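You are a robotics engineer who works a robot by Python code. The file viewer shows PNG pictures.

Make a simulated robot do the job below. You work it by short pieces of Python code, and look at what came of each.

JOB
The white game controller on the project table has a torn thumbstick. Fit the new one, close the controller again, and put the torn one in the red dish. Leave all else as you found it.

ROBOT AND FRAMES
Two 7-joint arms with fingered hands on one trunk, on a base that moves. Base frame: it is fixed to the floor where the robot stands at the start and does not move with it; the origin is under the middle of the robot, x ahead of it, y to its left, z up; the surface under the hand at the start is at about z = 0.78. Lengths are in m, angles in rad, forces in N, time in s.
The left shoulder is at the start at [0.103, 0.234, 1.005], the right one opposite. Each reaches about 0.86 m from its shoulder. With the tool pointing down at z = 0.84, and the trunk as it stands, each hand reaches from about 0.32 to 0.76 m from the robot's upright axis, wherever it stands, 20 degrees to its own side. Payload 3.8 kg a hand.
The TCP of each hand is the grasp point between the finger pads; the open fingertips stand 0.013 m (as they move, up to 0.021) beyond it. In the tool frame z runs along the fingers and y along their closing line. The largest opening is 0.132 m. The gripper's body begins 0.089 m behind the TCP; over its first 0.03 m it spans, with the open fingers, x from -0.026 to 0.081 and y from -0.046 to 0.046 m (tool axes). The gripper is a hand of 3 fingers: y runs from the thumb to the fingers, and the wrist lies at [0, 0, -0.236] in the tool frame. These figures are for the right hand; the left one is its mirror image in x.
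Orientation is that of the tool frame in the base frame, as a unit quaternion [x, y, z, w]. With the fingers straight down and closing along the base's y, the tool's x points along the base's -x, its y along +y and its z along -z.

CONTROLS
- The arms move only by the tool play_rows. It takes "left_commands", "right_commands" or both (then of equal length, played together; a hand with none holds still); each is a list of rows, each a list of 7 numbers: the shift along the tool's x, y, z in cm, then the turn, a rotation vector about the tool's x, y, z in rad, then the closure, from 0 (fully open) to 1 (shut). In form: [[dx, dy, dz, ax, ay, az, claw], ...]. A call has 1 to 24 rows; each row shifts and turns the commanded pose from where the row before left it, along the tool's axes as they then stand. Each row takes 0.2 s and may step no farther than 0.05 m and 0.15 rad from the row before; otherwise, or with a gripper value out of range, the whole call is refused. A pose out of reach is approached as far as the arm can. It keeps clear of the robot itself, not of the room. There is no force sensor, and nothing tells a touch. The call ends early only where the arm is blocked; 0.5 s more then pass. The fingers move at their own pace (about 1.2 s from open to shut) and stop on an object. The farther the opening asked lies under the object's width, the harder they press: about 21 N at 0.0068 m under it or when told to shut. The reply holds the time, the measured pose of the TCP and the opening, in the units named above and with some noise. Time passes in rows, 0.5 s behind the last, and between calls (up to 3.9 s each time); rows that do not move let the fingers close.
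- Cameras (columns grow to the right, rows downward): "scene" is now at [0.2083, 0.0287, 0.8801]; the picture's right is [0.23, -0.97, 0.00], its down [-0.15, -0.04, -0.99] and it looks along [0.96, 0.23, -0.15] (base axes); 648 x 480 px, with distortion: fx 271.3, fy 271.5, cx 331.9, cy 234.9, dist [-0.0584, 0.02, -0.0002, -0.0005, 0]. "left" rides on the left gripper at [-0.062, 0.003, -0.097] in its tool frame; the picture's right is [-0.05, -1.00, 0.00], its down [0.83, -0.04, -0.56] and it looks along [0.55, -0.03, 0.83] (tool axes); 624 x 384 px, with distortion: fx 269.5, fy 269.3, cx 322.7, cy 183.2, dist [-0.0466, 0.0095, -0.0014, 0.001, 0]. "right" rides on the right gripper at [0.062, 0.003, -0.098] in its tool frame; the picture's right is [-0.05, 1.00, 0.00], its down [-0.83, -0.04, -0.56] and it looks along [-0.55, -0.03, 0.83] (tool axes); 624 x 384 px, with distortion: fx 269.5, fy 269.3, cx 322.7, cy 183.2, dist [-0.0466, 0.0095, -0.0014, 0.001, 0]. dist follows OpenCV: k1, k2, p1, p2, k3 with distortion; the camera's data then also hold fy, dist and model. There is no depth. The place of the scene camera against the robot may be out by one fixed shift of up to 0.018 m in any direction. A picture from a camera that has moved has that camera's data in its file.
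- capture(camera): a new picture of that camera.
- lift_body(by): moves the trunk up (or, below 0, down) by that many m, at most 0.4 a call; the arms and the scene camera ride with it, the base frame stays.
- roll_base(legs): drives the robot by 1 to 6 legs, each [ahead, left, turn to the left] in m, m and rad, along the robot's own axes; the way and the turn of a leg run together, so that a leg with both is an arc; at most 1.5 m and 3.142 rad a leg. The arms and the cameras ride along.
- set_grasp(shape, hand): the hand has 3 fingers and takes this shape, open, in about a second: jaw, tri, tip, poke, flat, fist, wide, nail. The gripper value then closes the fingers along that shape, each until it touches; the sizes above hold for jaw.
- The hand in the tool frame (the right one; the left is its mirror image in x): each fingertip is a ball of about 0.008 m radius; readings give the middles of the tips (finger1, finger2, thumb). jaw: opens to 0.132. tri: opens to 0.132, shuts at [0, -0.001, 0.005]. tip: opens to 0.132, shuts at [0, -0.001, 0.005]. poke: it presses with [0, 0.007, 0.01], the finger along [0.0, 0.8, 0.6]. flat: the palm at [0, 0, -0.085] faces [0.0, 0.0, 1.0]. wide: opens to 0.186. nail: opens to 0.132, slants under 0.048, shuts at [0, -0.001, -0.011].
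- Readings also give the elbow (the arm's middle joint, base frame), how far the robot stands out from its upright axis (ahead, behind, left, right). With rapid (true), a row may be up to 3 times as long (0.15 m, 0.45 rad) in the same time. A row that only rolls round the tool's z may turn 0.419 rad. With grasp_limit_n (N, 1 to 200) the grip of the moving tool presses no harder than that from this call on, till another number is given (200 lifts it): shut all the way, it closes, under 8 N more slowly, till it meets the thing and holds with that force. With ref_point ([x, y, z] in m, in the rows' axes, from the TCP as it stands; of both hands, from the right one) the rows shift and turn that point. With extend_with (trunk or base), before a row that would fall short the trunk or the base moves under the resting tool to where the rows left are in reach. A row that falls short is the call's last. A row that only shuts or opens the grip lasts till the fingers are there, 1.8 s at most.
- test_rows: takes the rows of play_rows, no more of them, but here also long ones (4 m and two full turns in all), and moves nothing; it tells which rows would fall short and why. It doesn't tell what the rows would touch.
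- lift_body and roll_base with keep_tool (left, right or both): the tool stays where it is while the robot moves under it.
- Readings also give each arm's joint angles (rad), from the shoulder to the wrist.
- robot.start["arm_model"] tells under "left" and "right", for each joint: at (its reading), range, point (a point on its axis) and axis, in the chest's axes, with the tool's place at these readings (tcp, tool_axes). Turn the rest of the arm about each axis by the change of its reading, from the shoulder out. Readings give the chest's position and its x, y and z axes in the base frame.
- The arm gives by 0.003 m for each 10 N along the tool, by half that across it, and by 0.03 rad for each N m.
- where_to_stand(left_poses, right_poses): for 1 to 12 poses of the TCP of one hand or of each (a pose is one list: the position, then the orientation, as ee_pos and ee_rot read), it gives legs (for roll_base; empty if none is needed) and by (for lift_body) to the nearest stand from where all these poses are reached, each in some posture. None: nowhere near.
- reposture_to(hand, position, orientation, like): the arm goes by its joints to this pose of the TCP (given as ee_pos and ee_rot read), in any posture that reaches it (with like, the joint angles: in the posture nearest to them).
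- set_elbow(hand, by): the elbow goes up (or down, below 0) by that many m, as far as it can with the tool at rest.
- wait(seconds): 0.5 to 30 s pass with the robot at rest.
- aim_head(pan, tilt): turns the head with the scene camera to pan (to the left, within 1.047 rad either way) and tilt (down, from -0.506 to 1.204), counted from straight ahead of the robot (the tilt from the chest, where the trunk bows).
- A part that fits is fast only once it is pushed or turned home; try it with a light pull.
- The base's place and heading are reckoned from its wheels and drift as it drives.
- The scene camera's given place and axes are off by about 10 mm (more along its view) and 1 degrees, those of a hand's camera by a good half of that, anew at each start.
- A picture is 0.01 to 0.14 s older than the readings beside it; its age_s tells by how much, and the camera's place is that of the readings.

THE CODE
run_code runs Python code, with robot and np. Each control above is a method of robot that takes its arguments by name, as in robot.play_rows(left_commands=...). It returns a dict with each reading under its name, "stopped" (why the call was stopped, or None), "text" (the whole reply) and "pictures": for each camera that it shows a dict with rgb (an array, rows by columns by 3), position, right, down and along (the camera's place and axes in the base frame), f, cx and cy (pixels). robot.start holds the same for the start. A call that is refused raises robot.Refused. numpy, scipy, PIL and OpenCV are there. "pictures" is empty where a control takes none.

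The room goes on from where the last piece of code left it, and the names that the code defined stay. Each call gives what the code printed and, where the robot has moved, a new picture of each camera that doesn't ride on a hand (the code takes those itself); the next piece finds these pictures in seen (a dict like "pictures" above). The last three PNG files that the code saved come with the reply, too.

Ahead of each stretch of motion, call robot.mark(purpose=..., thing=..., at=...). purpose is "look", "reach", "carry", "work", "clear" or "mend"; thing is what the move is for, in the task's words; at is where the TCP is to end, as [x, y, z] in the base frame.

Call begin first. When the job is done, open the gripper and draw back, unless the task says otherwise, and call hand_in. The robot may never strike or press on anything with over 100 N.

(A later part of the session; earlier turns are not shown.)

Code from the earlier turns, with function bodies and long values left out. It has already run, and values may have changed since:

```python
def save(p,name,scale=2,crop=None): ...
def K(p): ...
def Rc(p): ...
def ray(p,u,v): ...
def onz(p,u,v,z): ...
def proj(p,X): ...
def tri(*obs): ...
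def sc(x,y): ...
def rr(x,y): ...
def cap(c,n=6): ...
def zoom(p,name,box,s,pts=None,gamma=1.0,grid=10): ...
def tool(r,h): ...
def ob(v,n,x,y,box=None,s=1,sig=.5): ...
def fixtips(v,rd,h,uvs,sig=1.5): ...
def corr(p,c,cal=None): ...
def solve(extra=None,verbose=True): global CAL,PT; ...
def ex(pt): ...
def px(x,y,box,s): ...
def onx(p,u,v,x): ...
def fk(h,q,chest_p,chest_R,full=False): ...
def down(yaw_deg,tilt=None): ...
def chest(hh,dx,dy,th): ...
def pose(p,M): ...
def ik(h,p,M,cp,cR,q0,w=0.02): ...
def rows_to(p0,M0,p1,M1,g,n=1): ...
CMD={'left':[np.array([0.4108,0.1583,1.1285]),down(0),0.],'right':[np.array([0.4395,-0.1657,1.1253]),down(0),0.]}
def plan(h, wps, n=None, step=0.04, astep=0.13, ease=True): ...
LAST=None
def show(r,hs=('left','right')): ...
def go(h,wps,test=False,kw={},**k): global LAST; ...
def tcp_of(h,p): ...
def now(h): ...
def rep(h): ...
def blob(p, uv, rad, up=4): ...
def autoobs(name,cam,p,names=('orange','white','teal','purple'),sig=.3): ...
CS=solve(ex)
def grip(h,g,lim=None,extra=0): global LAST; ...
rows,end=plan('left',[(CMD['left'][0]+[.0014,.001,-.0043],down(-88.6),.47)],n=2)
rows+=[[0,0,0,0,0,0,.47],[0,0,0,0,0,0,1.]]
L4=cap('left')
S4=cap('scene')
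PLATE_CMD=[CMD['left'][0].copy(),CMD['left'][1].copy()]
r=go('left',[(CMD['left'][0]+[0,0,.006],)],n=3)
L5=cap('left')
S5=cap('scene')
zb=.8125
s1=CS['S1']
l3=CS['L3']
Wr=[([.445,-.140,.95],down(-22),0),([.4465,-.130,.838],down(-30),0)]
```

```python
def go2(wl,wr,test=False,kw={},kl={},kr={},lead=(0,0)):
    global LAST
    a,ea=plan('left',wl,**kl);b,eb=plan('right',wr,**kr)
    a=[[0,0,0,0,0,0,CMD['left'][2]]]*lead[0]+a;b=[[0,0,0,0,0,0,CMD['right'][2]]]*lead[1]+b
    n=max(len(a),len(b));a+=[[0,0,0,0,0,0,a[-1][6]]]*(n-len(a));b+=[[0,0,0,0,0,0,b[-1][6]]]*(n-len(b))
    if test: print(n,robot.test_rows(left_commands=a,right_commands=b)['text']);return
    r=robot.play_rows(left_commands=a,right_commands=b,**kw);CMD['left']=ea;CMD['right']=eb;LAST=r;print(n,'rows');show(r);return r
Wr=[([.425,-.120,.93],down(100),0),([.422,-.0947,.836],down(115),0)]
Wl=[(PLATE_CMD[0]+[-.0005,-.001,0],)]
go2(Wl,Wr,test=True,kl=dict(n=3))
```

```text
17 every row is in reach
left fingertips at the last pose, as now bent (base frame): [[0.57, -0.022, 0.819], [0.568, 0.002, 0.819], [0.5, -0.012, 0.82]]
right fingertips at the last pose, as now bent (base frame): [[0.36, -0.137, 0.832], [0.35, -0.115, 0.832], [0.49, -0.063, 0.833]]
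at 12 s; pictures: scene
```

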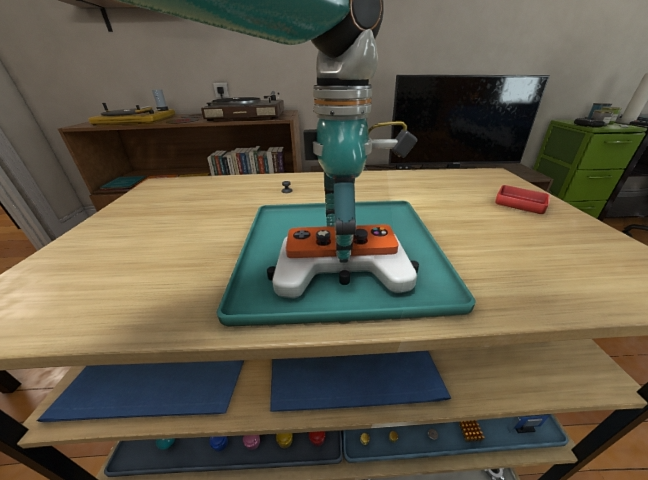

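```python
Wr=[([.408,-.125,.90],down(105),0),([.422,-.0947,.836],down(115),0)]
robot.mark(purpose="reach",thing="white game controller (to hold it down)",at=[.422,-.095,.826])
r=go2(Wl,Wr,kl=dict(n=3))
rep('left');rep('right')
L6=cap('left');S6=cap('scene');R6=cap('right');RD6=r
save(L6,'a.png');zoom(S6,'b.png',(260,190,460,320),6);save(R6,'c.png')
```

```text
17 rows
t 15.5 stopped None
left [ 0.5364 -0.0103  0.8257] err mm [0.  0.2 2.5] rot [ 0.0014 -0.0014  0.001 ] open 0.0522 tips [[-0.0124, 0.0339, 0.0053], [0.012, 0.0341, 0.0046], [0.0002, -0.0354, 0.0039]] q [1.546, 0.325, -1.372, 1.005, -1.682, 1.379, -2.117]
right [ 0.4209 -0.095   0.838 ] err mm [-1.1 -0.3  2. ] rot [-0.0028 -0.0006 -0.006 ] open 0.1322 tips [[0.0125, 0.0739, 0.0044], [-0.0121, 0.0744, 0.0056], [-0.0003, -0.0746, 0.0036]] q [1.335, 0.777, -1.262, 1.826, 1.319, -1.48, -2.258]
left true tcp [ 0.5359 -0.0108  0.825 ] minus cmd mm [-0.5455 -0.3317  1.7793] rot [-0.0001 -0.0025  0.0045]
right true tcp [ 0.4223 -0.0953  0.8372] minus cmd mm [ 0.2516 -0.5722  1.1978] rot [-0.0015 -0.0047 -0.0018]
at 15 s; pictures: scene, a.png, b.png, c.png
```

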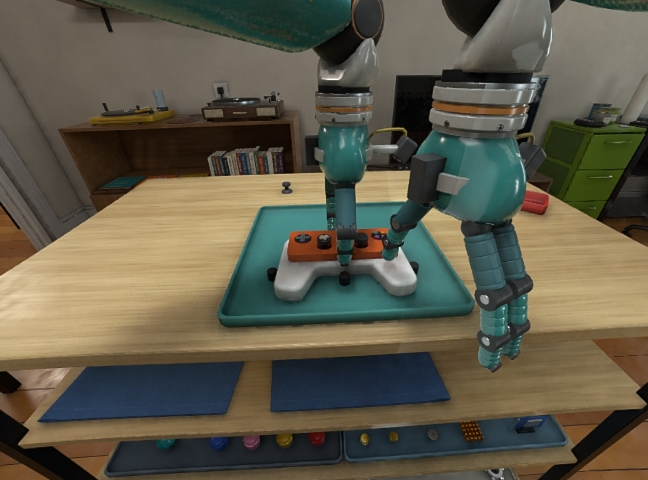

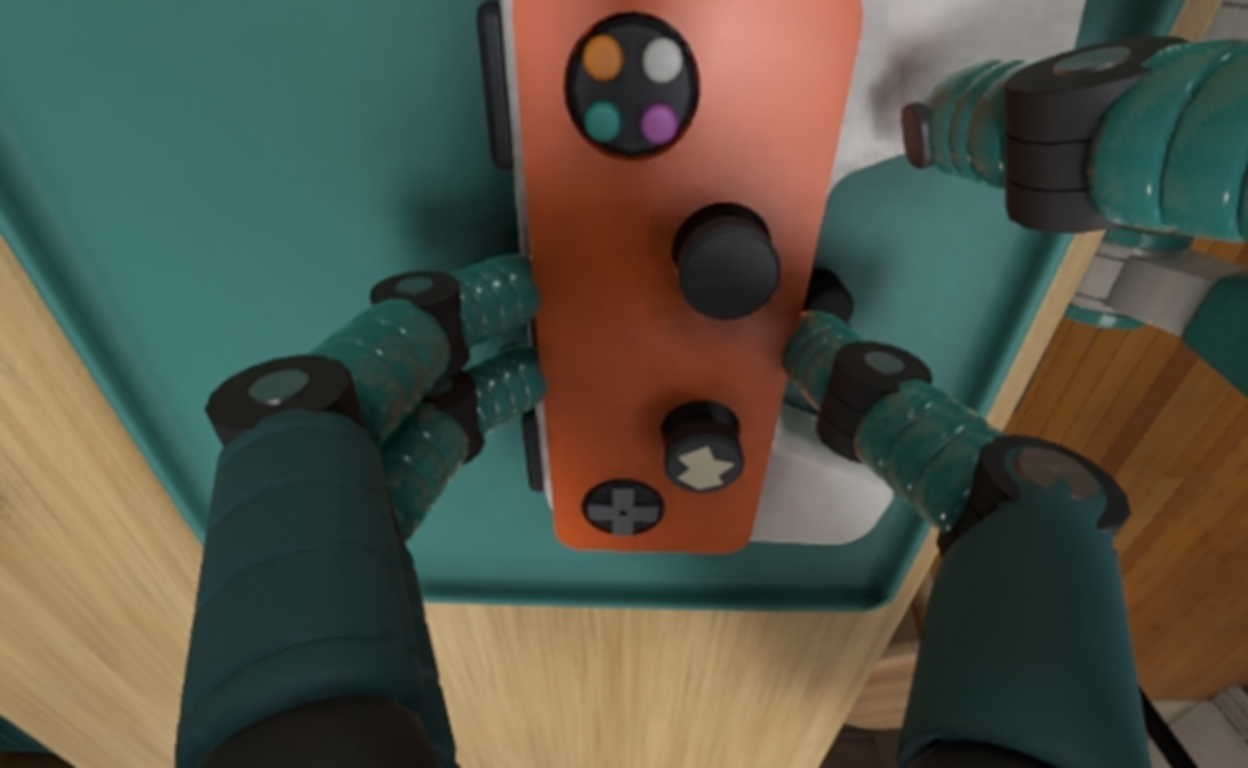

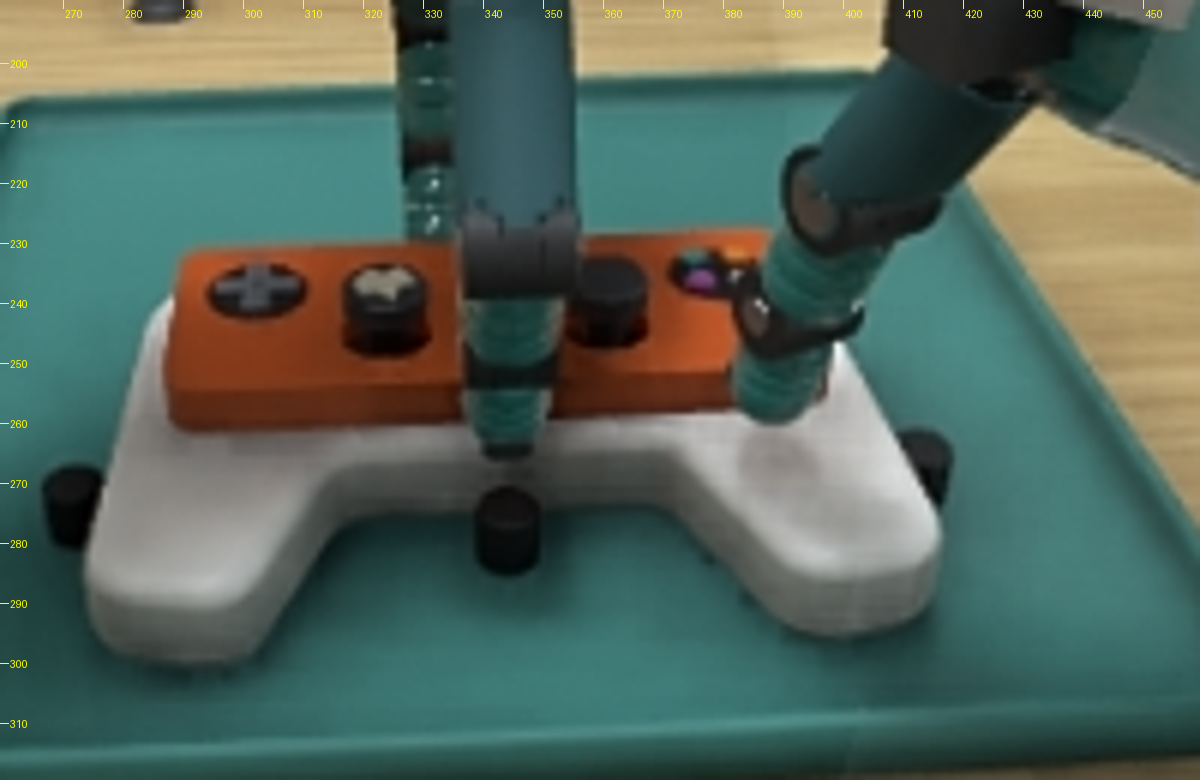

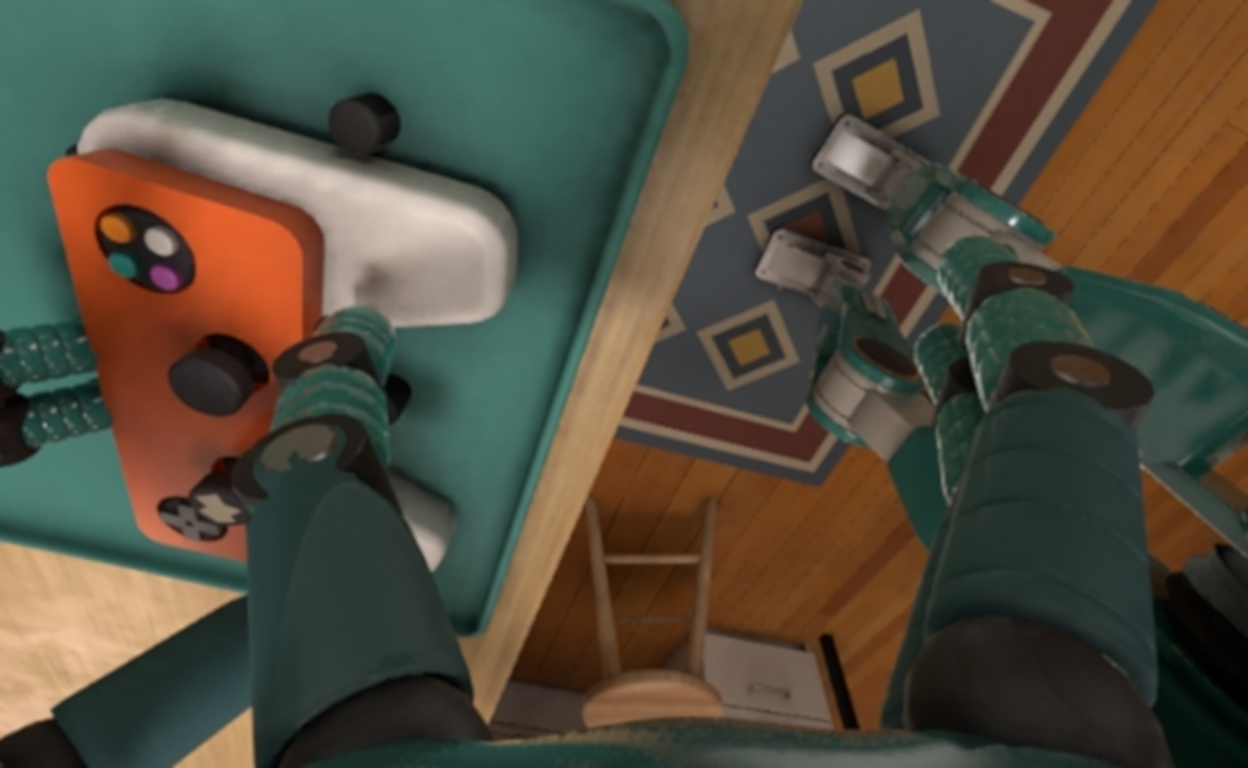

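```python
robot.mark(purpose="work",thing="white game controller (hold it down)",at=[.422,-.095,.824])
r=go('right',[(CMD['right'][0]+[.001,.001,-.020],)],n=5)
rep('left');rep('right')
L7=cap('left');S7=cap('scene');R7=cap('right');RD7=r
save(L7,'a.png');zoom(S7,'b.png',(260,190,460,320),6);save(R7,'c.png')
```

```text
5 rows
t 17.0 stopped None
right [ 0.4236 -0.0938  0.8213] err mm [ 0.6 -0.1  5.3] rot [ 0.0054 -0.0176 -0.006 ] open 0.1321 tips [[0.0125, 0.0739, 0.0044], [-0.0121, 0.0744, 0.0056], [-0.0003, -0.076, 0.0034]] q [1.306, 0.766, -1.278, 1.813, 1.272, -1.445, -2.258]
left true tcp [ 0.5356 -0.0108  0.825 ] minus cmd mm [-0.8095 -0.3316  1.7794] rot [-0.0001 -0.003   0.0048]
right true tcp [ 0.4237 -0.0937  0.82  ] minus cmd mm [ 0.6628 -0.0371  4.0449] rot [ 0.0076 -0.022  -0.0041]
at 17 s; pictures: scene, a.png, b.png, c.png
```

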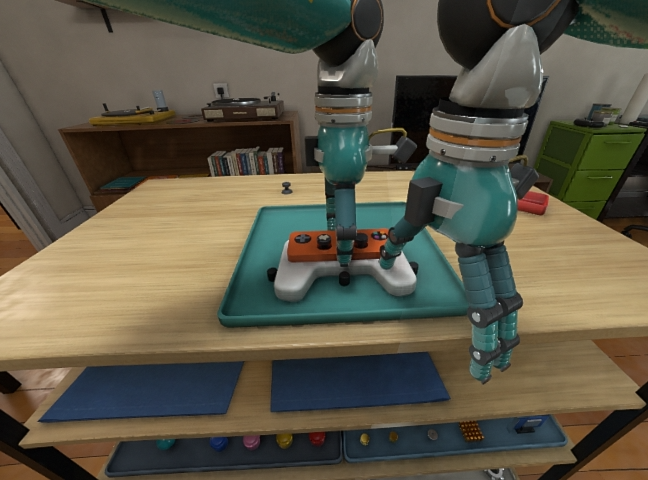

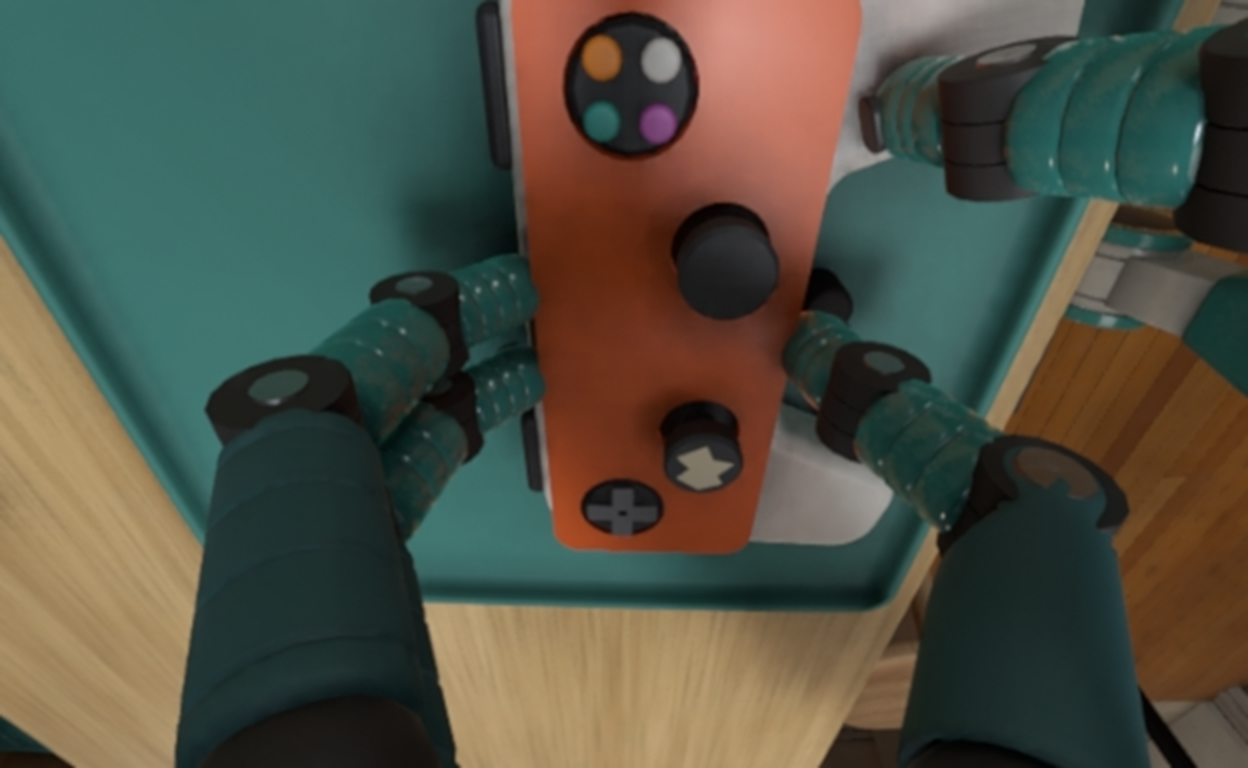

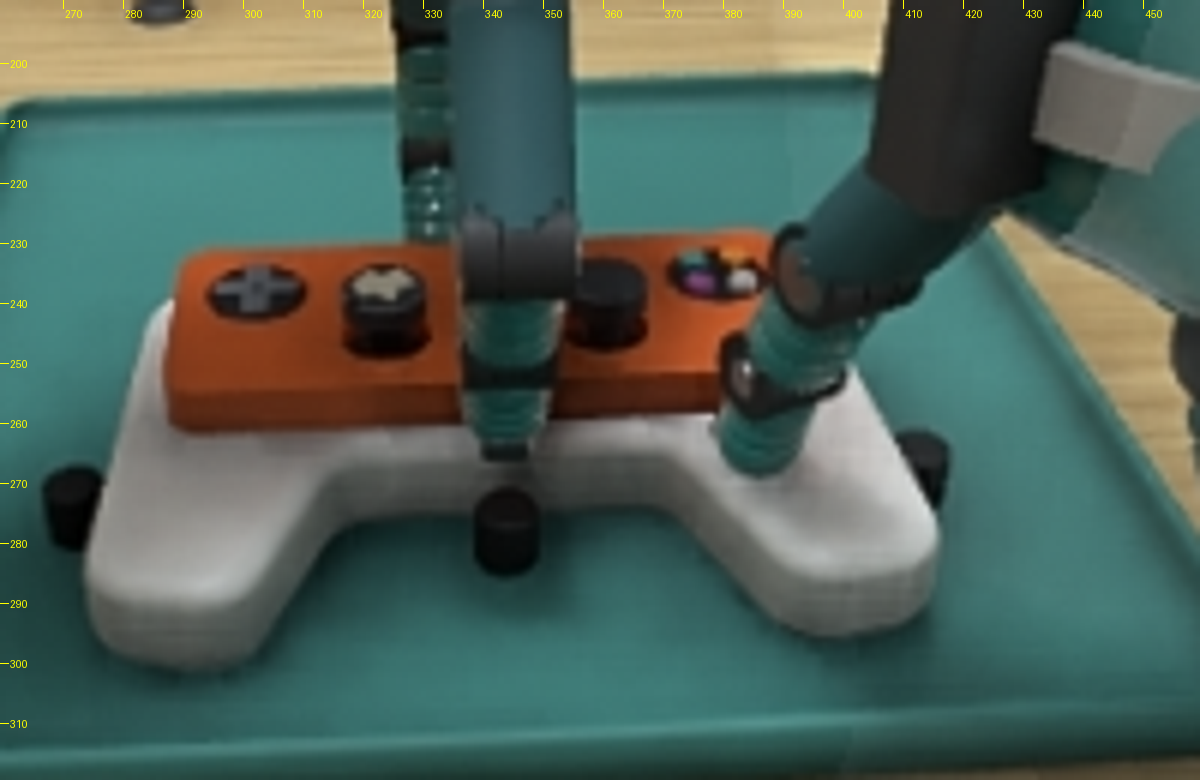

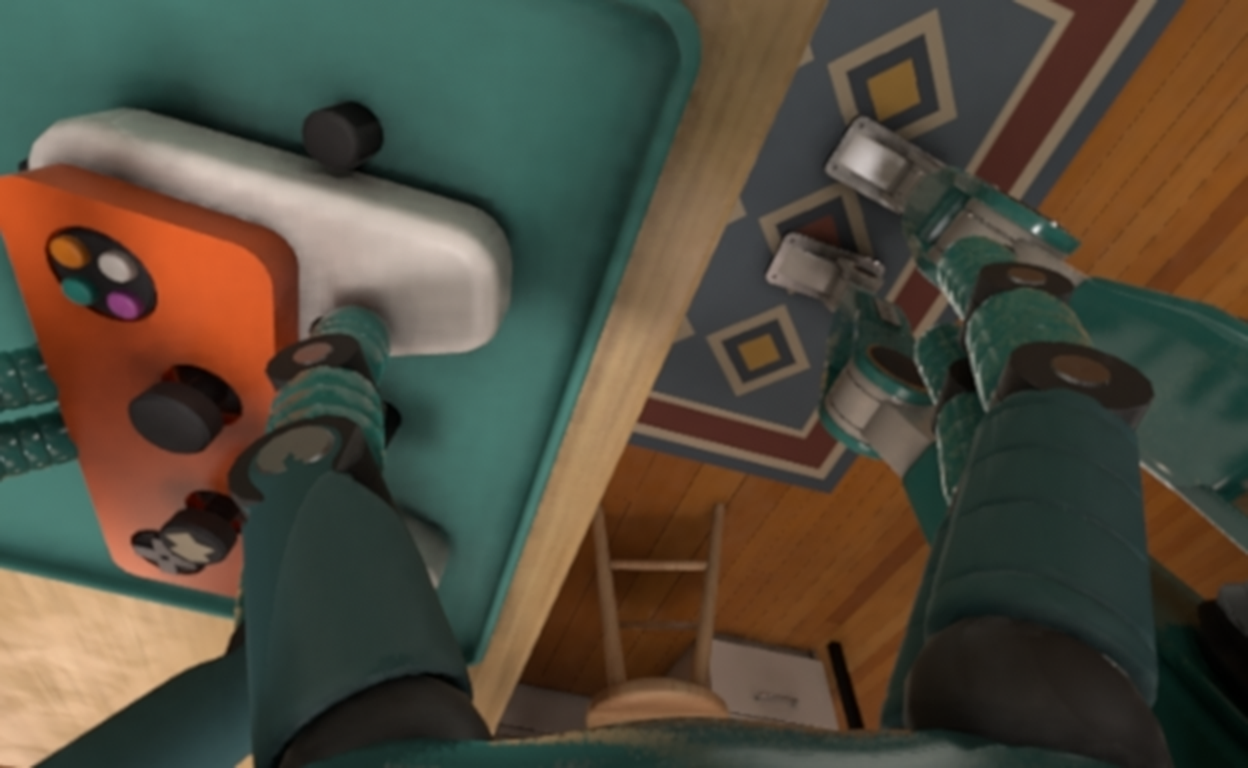

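```python
robot.mark(purpose="work",thing="faceplate of the white game controller",at=[.535,-.011,.862])
r=go2([(CMD['left'][0]+[0,0,.009],)],[(CMD['right'][0]+[0,0,-.007],)],kl=dict(n=5),kr=dict(n=2),lead=(2,0))
rep('left');rep('right')
L8=cap('left');S8=cap('scene');R8=cap('right');RD8=r
save(L8,'a.png');zoom(S8,'b.png',(260,190,460,320),6);save(R8,'c.png')
```

```text
7 rows
t 18.6 stopped None
left [ 0.5342 -0.0106  0.8327] err mm [-2.2 -0.1  0.5] rot [ 0.0014 -0.0014  0.0067] open 0.052 tips [[-0.012, 0.0353, 0.0061], [0.0122, 0.0336, 0.0061], [0.0008, -0.0343, 0.0048]] q [1.553, 0.332, -1.367, 1.016, -1.676, 1.391, -2.112]
right [ 0.4232 -0.0938  0.8183] err mm [ 0.2 -0.1  9.3] rot [ 0.0187 -0.0451 -0.0071] open 0.1316 tips [[0.0125, 0.0739, 0.0044], [-0.0121, 0.0744, 0.0056], [-0.0001, -0.075, 0.0036]] q [1.297, 0.773, -1.279, 1.829, 1.243, -1.426, -2.246]
left true tcp [ 0.5338 -0.0115  0.8321] minus cmd mm [-2.605  -1.0255 -0.0545] rot [ 0.001  -0.0017  0.0059]
right true tcp [ 0.4241 -0.0939  0.8168] minus cmd mm [ 1.0739 -0.1743  7.7627] rot [ 0.0199 -0.0477 -0.0074]
at 19 s; pictures: scene, a.png, b.png, c.png
```

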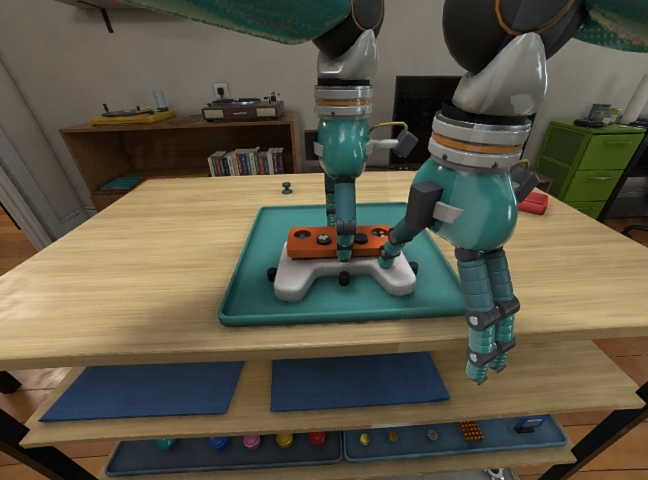

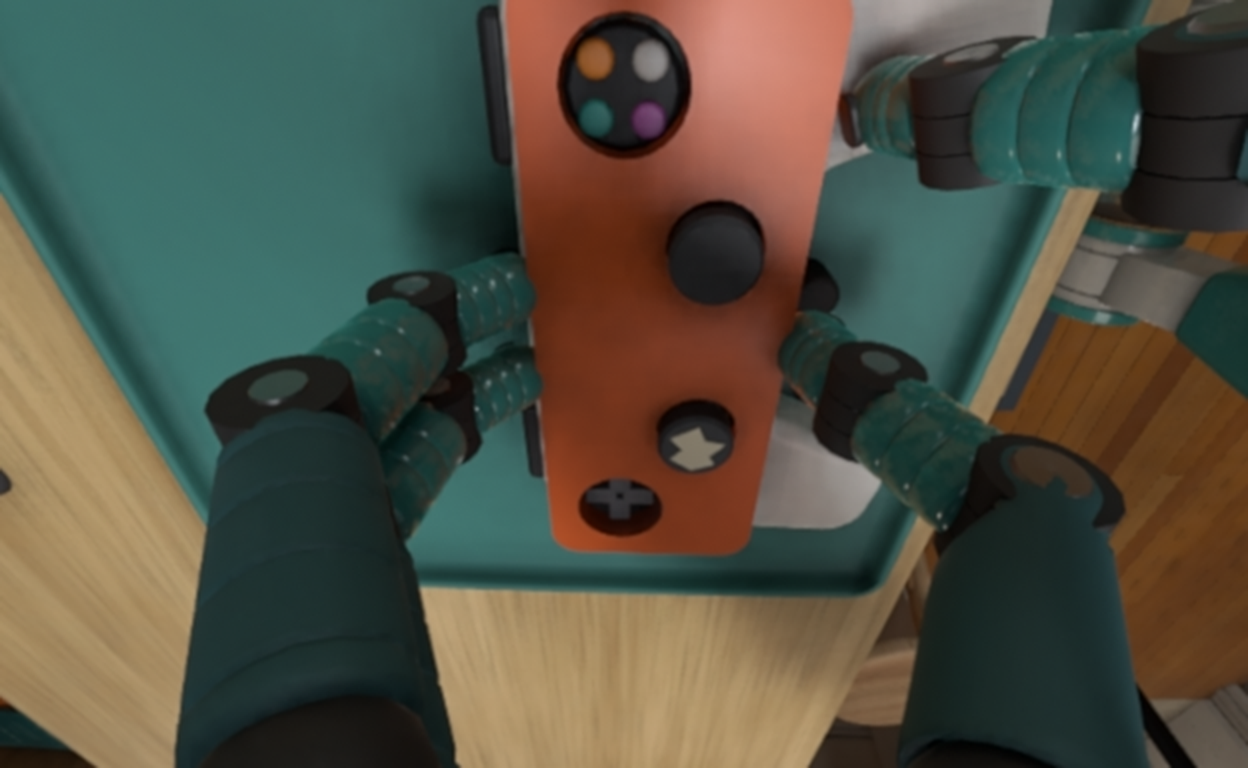

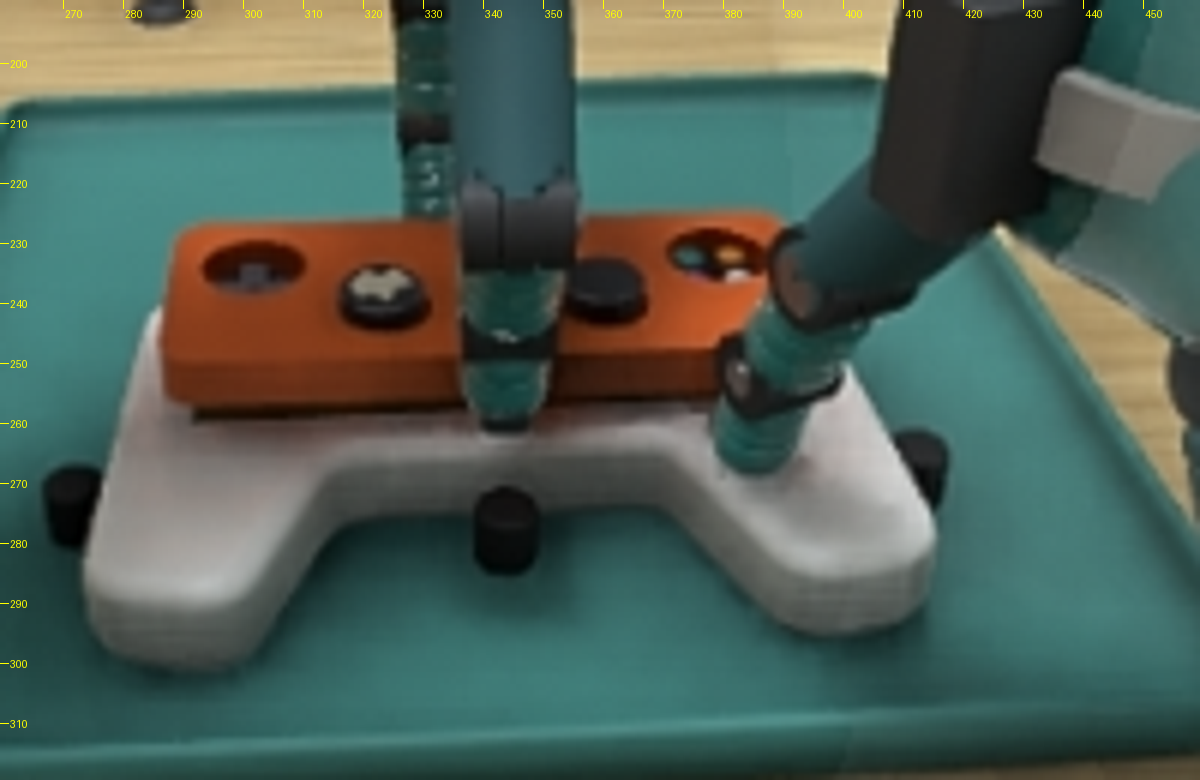

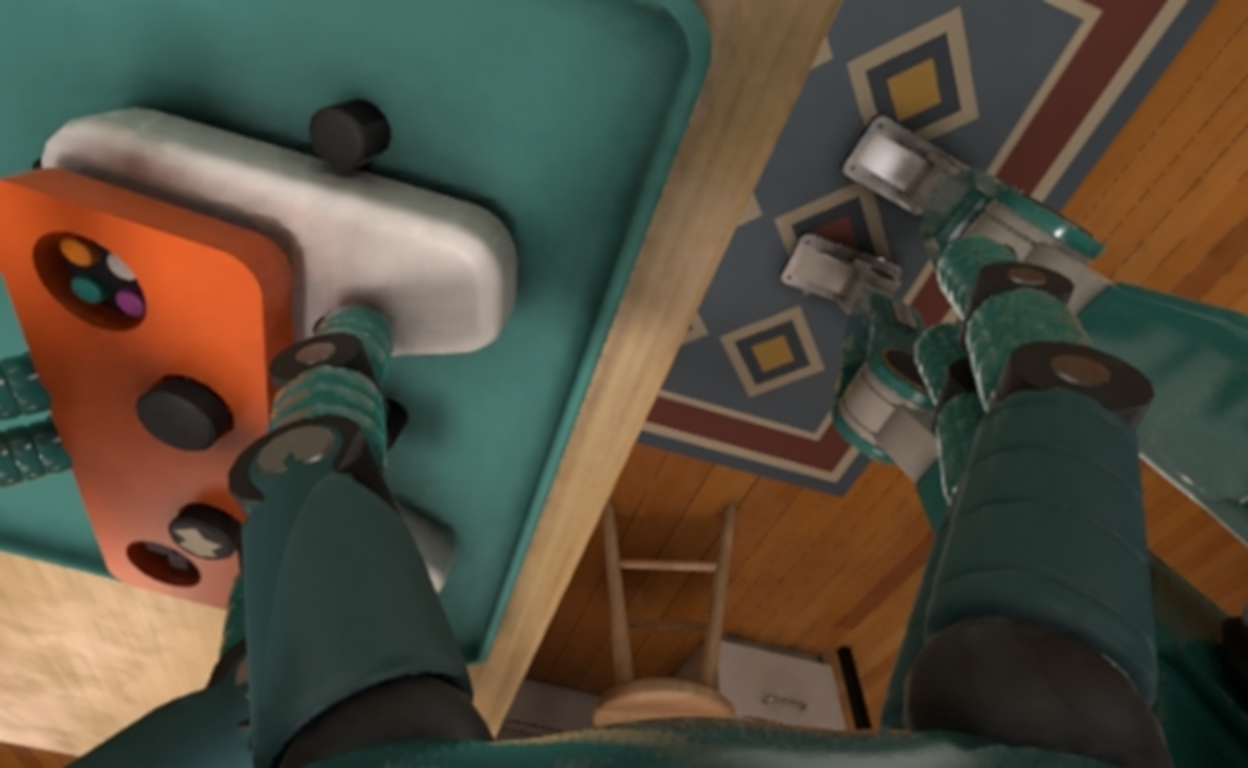

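```python
r=go('left',[(CMD['left'][0]+[-.0005,-.0003,.024],)],n=6)
rep('left');rep('right')
L9=cap('left');S9=cap('scene');R9=cap('right');RD9=r
save(L9,'a.png');zoom(S9,'b.png',(260,190,460,320),6);save(R9,'c.png')
```

```text
6 rows
t 20.9 stopped None
left [ 0.5353 -0.011   0.8588] err mm [-0.6 -0.2  2.6] rot [ 0.0014 -0.0014  0.0039] open 0.0517 tips [[-0.012, 0.0353, 0.0061], [0.0122, 0.0336, 0.0061], [0.0008, -0.0343, 0.0048]] q [1.59, 0.356, -1.349, 1.049, -1.653, 1.428, -2.1]
left true tcp [ 0.5344 -0.0117  0.858 ] minus cmd mm [-1.5425 -0.8611  1.8347] rot [ 0.0006 -0.0009  0.0052]
right true tcp [ 0.4244 -0.0937  0.8167] minus cmd mm [ 1.4342 -0.0324  7.6511] rot [ 0.0194 -0.0465 -0.007 ]
at 21 s; pictures: scene, a.png, b.png, c.png
```

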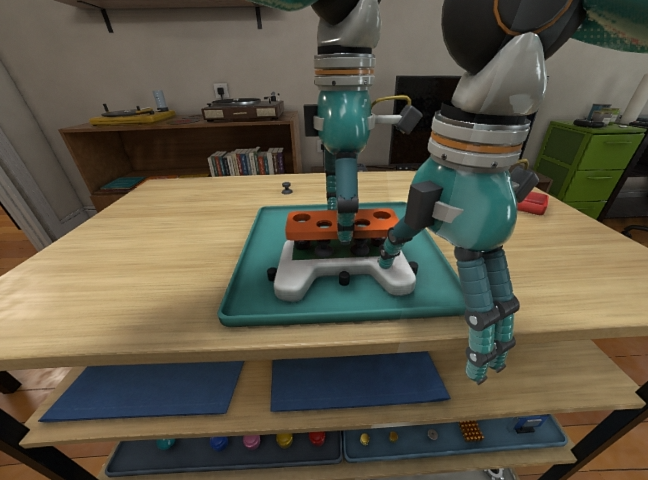

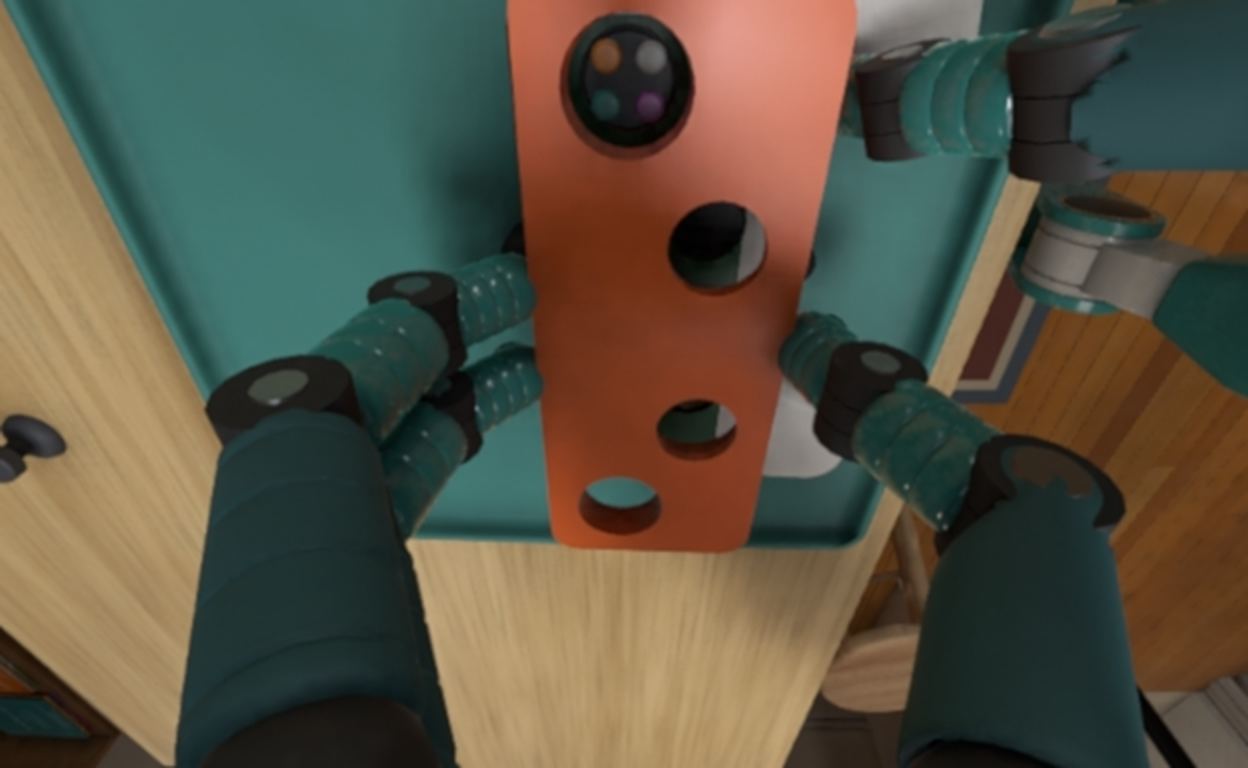

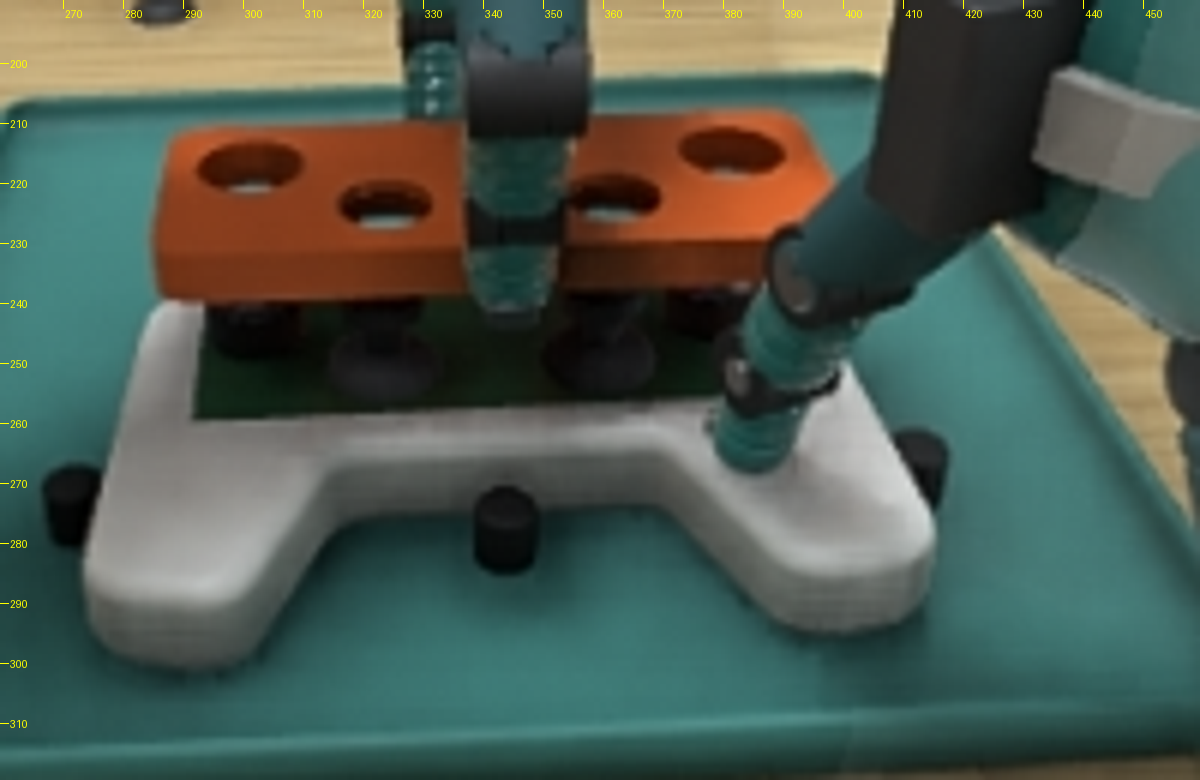

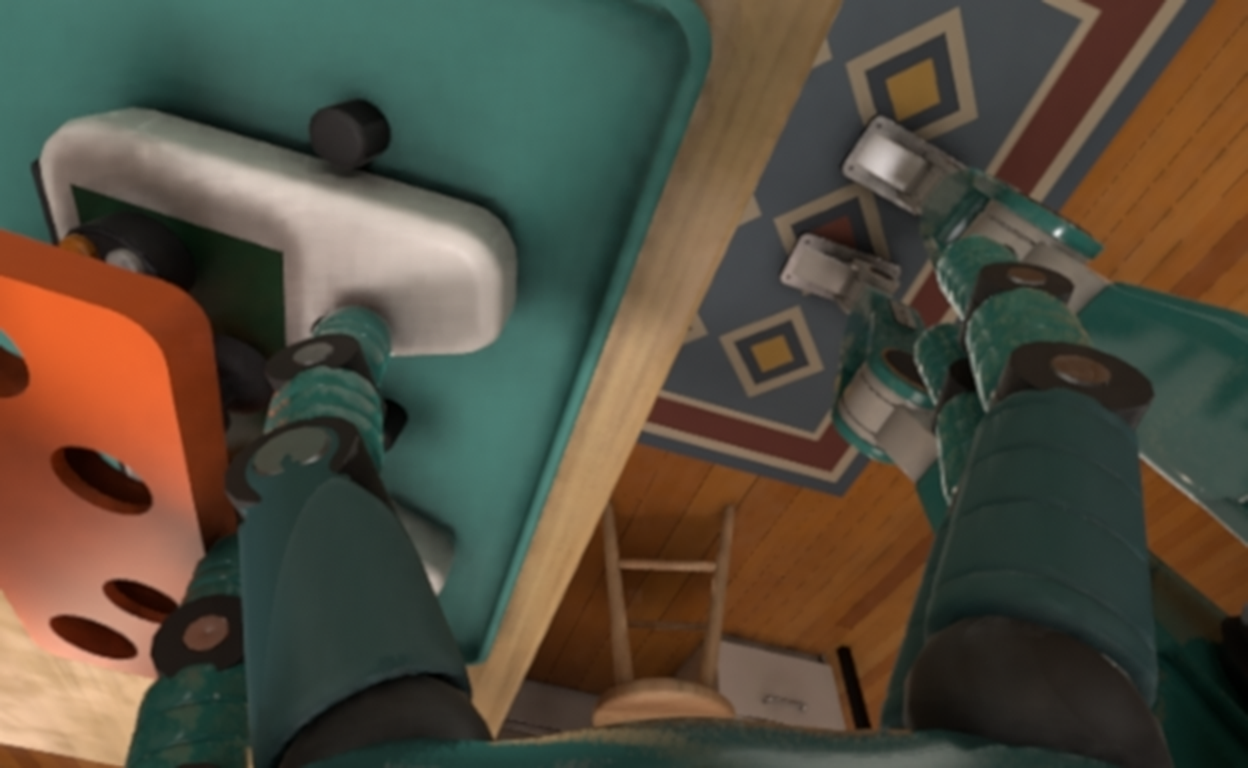

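```python
robot.mark(purpose="carry",thing="faceplate of the white game controller",at=[.575,.26,.794])
W=[([.538,.02,.875],),([.570,.22,.86],),([.575,.26,.825],),([.575,.26,.7965],)]
go('left',W,test=True,step=.035)
r=go('left',W,step=.035)
rep('left');rep('right')
L10=cap('left');S10=cap('scene');R10=cap('right');RD10=r
save(L10,'a.png');zoom(S10,'b.png',(80,190,420,330),4);save(R10,'c.png')
```

```text
11 every row is in reach
left fingertips at the last pose, as now bent (base frame): [[0.609, 0.249, 0.791], [0.607, 0.273, 0.791], [0.539, 0.259, 0.793]]
11 rows
t 23.6 stopped None
left [0.5733 0.2598 0.7974] err mm [-1.7 -0.2  0.9] rot [ 0.0014 -0.0014  0.0039] open 0.0522 tips [[-0.0115, 0.034, 0.0058], [0.012, 0.0326, 0.0042], [-0.0001, -0.0364, 0.004]] q [1.353, 0.817, -1.333, 1.086, -1.634, 1.29, -2.562]
left true tcp [0.5731 0.2593 0.7966] minus cmd mm [-1.8748 -0.6856  0.1461] rot [ 0.0023 -0.0011  0.0045]
right true tcp [ 0.4254 -0.0934  0.8174] minus cmd mm [2.3904 0.3429 8.3827] rot [ 0.0168 -0.0472 -0.0034]
at 24 s; pictures: scene, a.png, b.png, c.png
```

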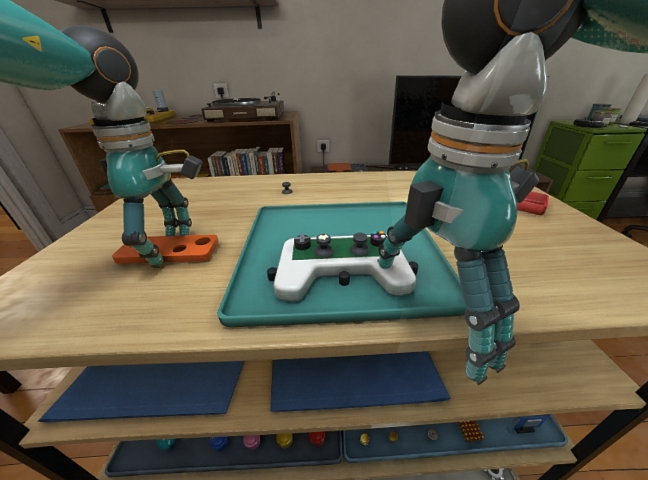

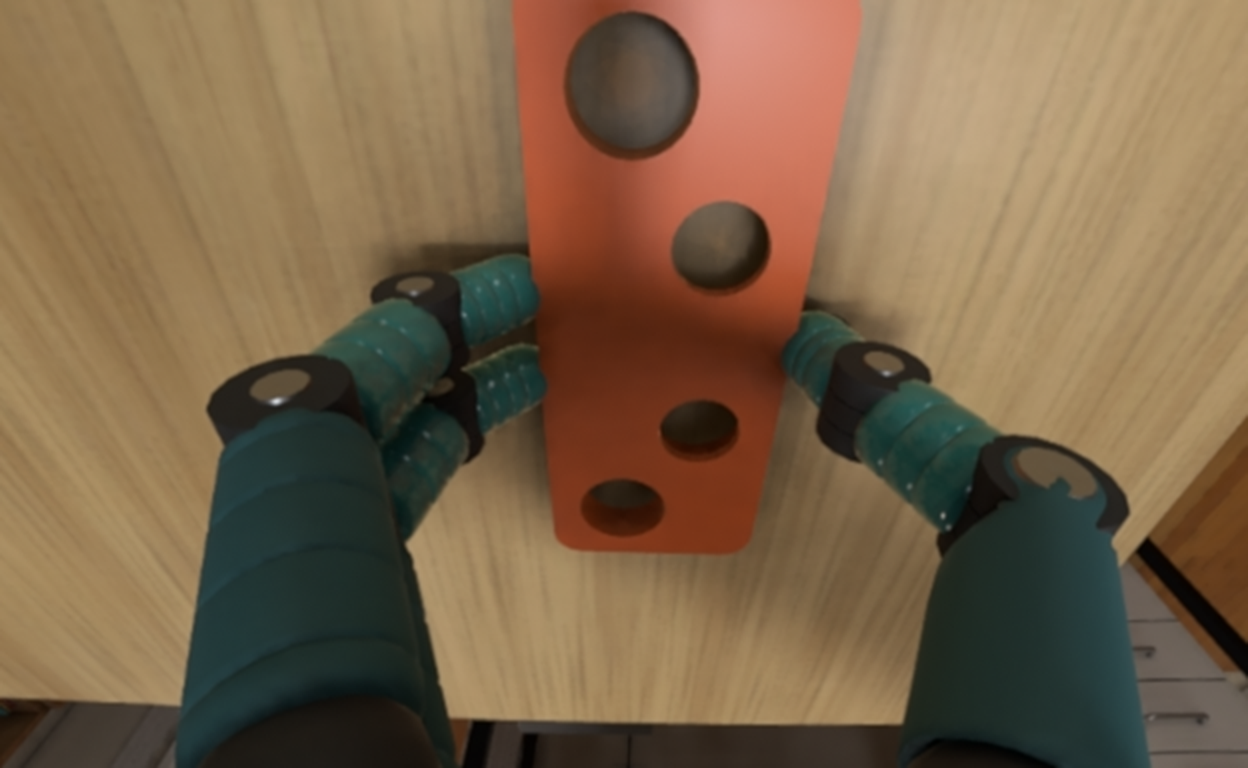

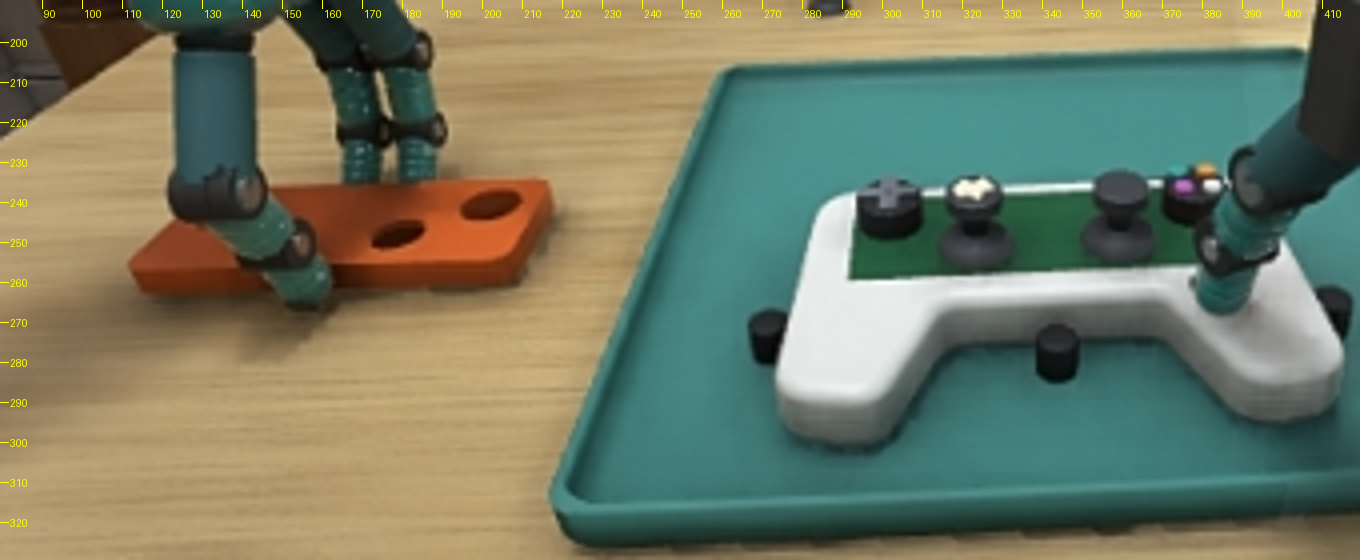

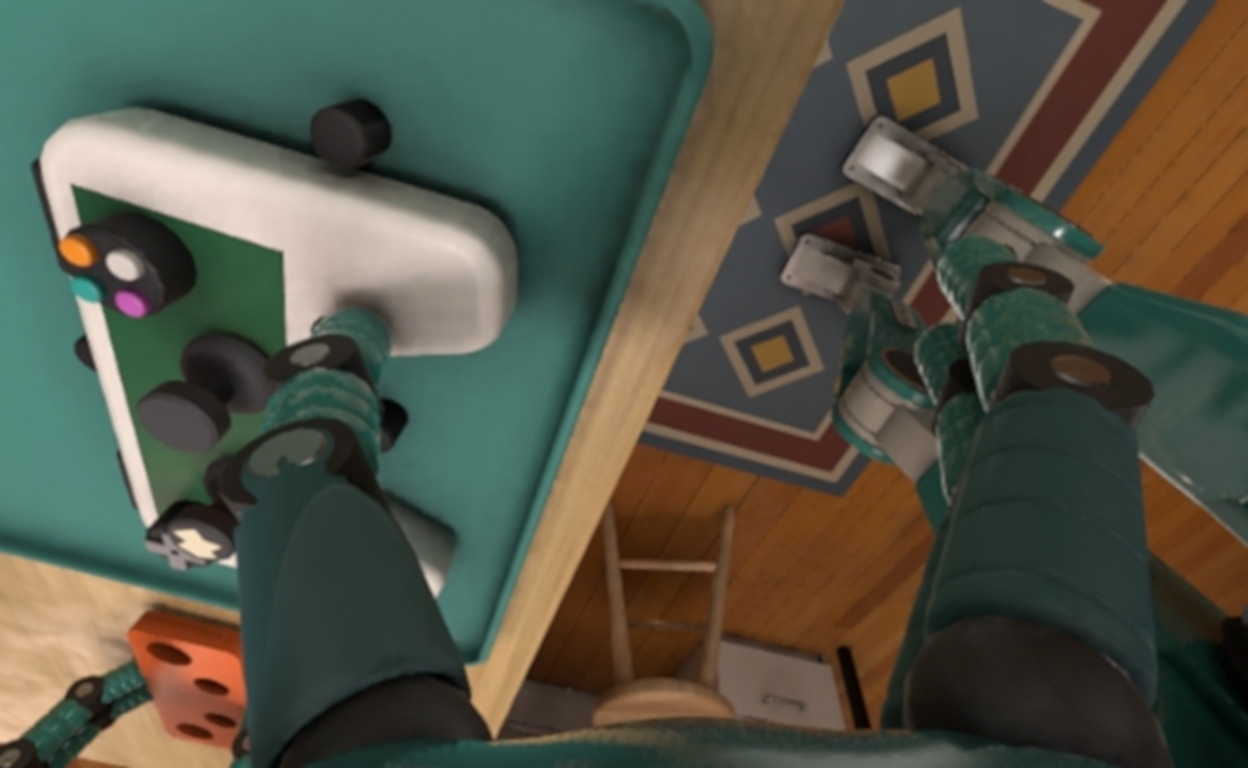

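```python
r=go('left',[(CMD['left'][0]+[0,0,-.0055],)],n=3)
rep('left')
L11=cap('left');S11=cap('scene');RD11=r
save(L11,'a.png');zoom(S11,'b.png',(100,220,230,290),9);zoom(S10,'c.png',(100,220,230,290),9)
```

```text
3 rows
t 24.6 stopped None
left [0.574  0.2601 0.7939] err mm [-1.   0.1  2.9] rot [-0.0014 -0.0043  0.0039] open 0.0525 tips [[-0.0115, 0.0325, 0.0045], [0.012, 0.0326, 0.0042], [0.0002, -0.0371, 0.0038]] q [1.347, 0.812, -1.333, 1.082, -1.637, 1.281, -2.566]
left true tcp [0.5747 0.2577 0.7941] minus cmd mm [-0.3441 -2.3085  3.08  ] rot [-0.     -0.0049  0.005 ]
at 25 s; pictures: scene, a.png, b.png, c.png
```

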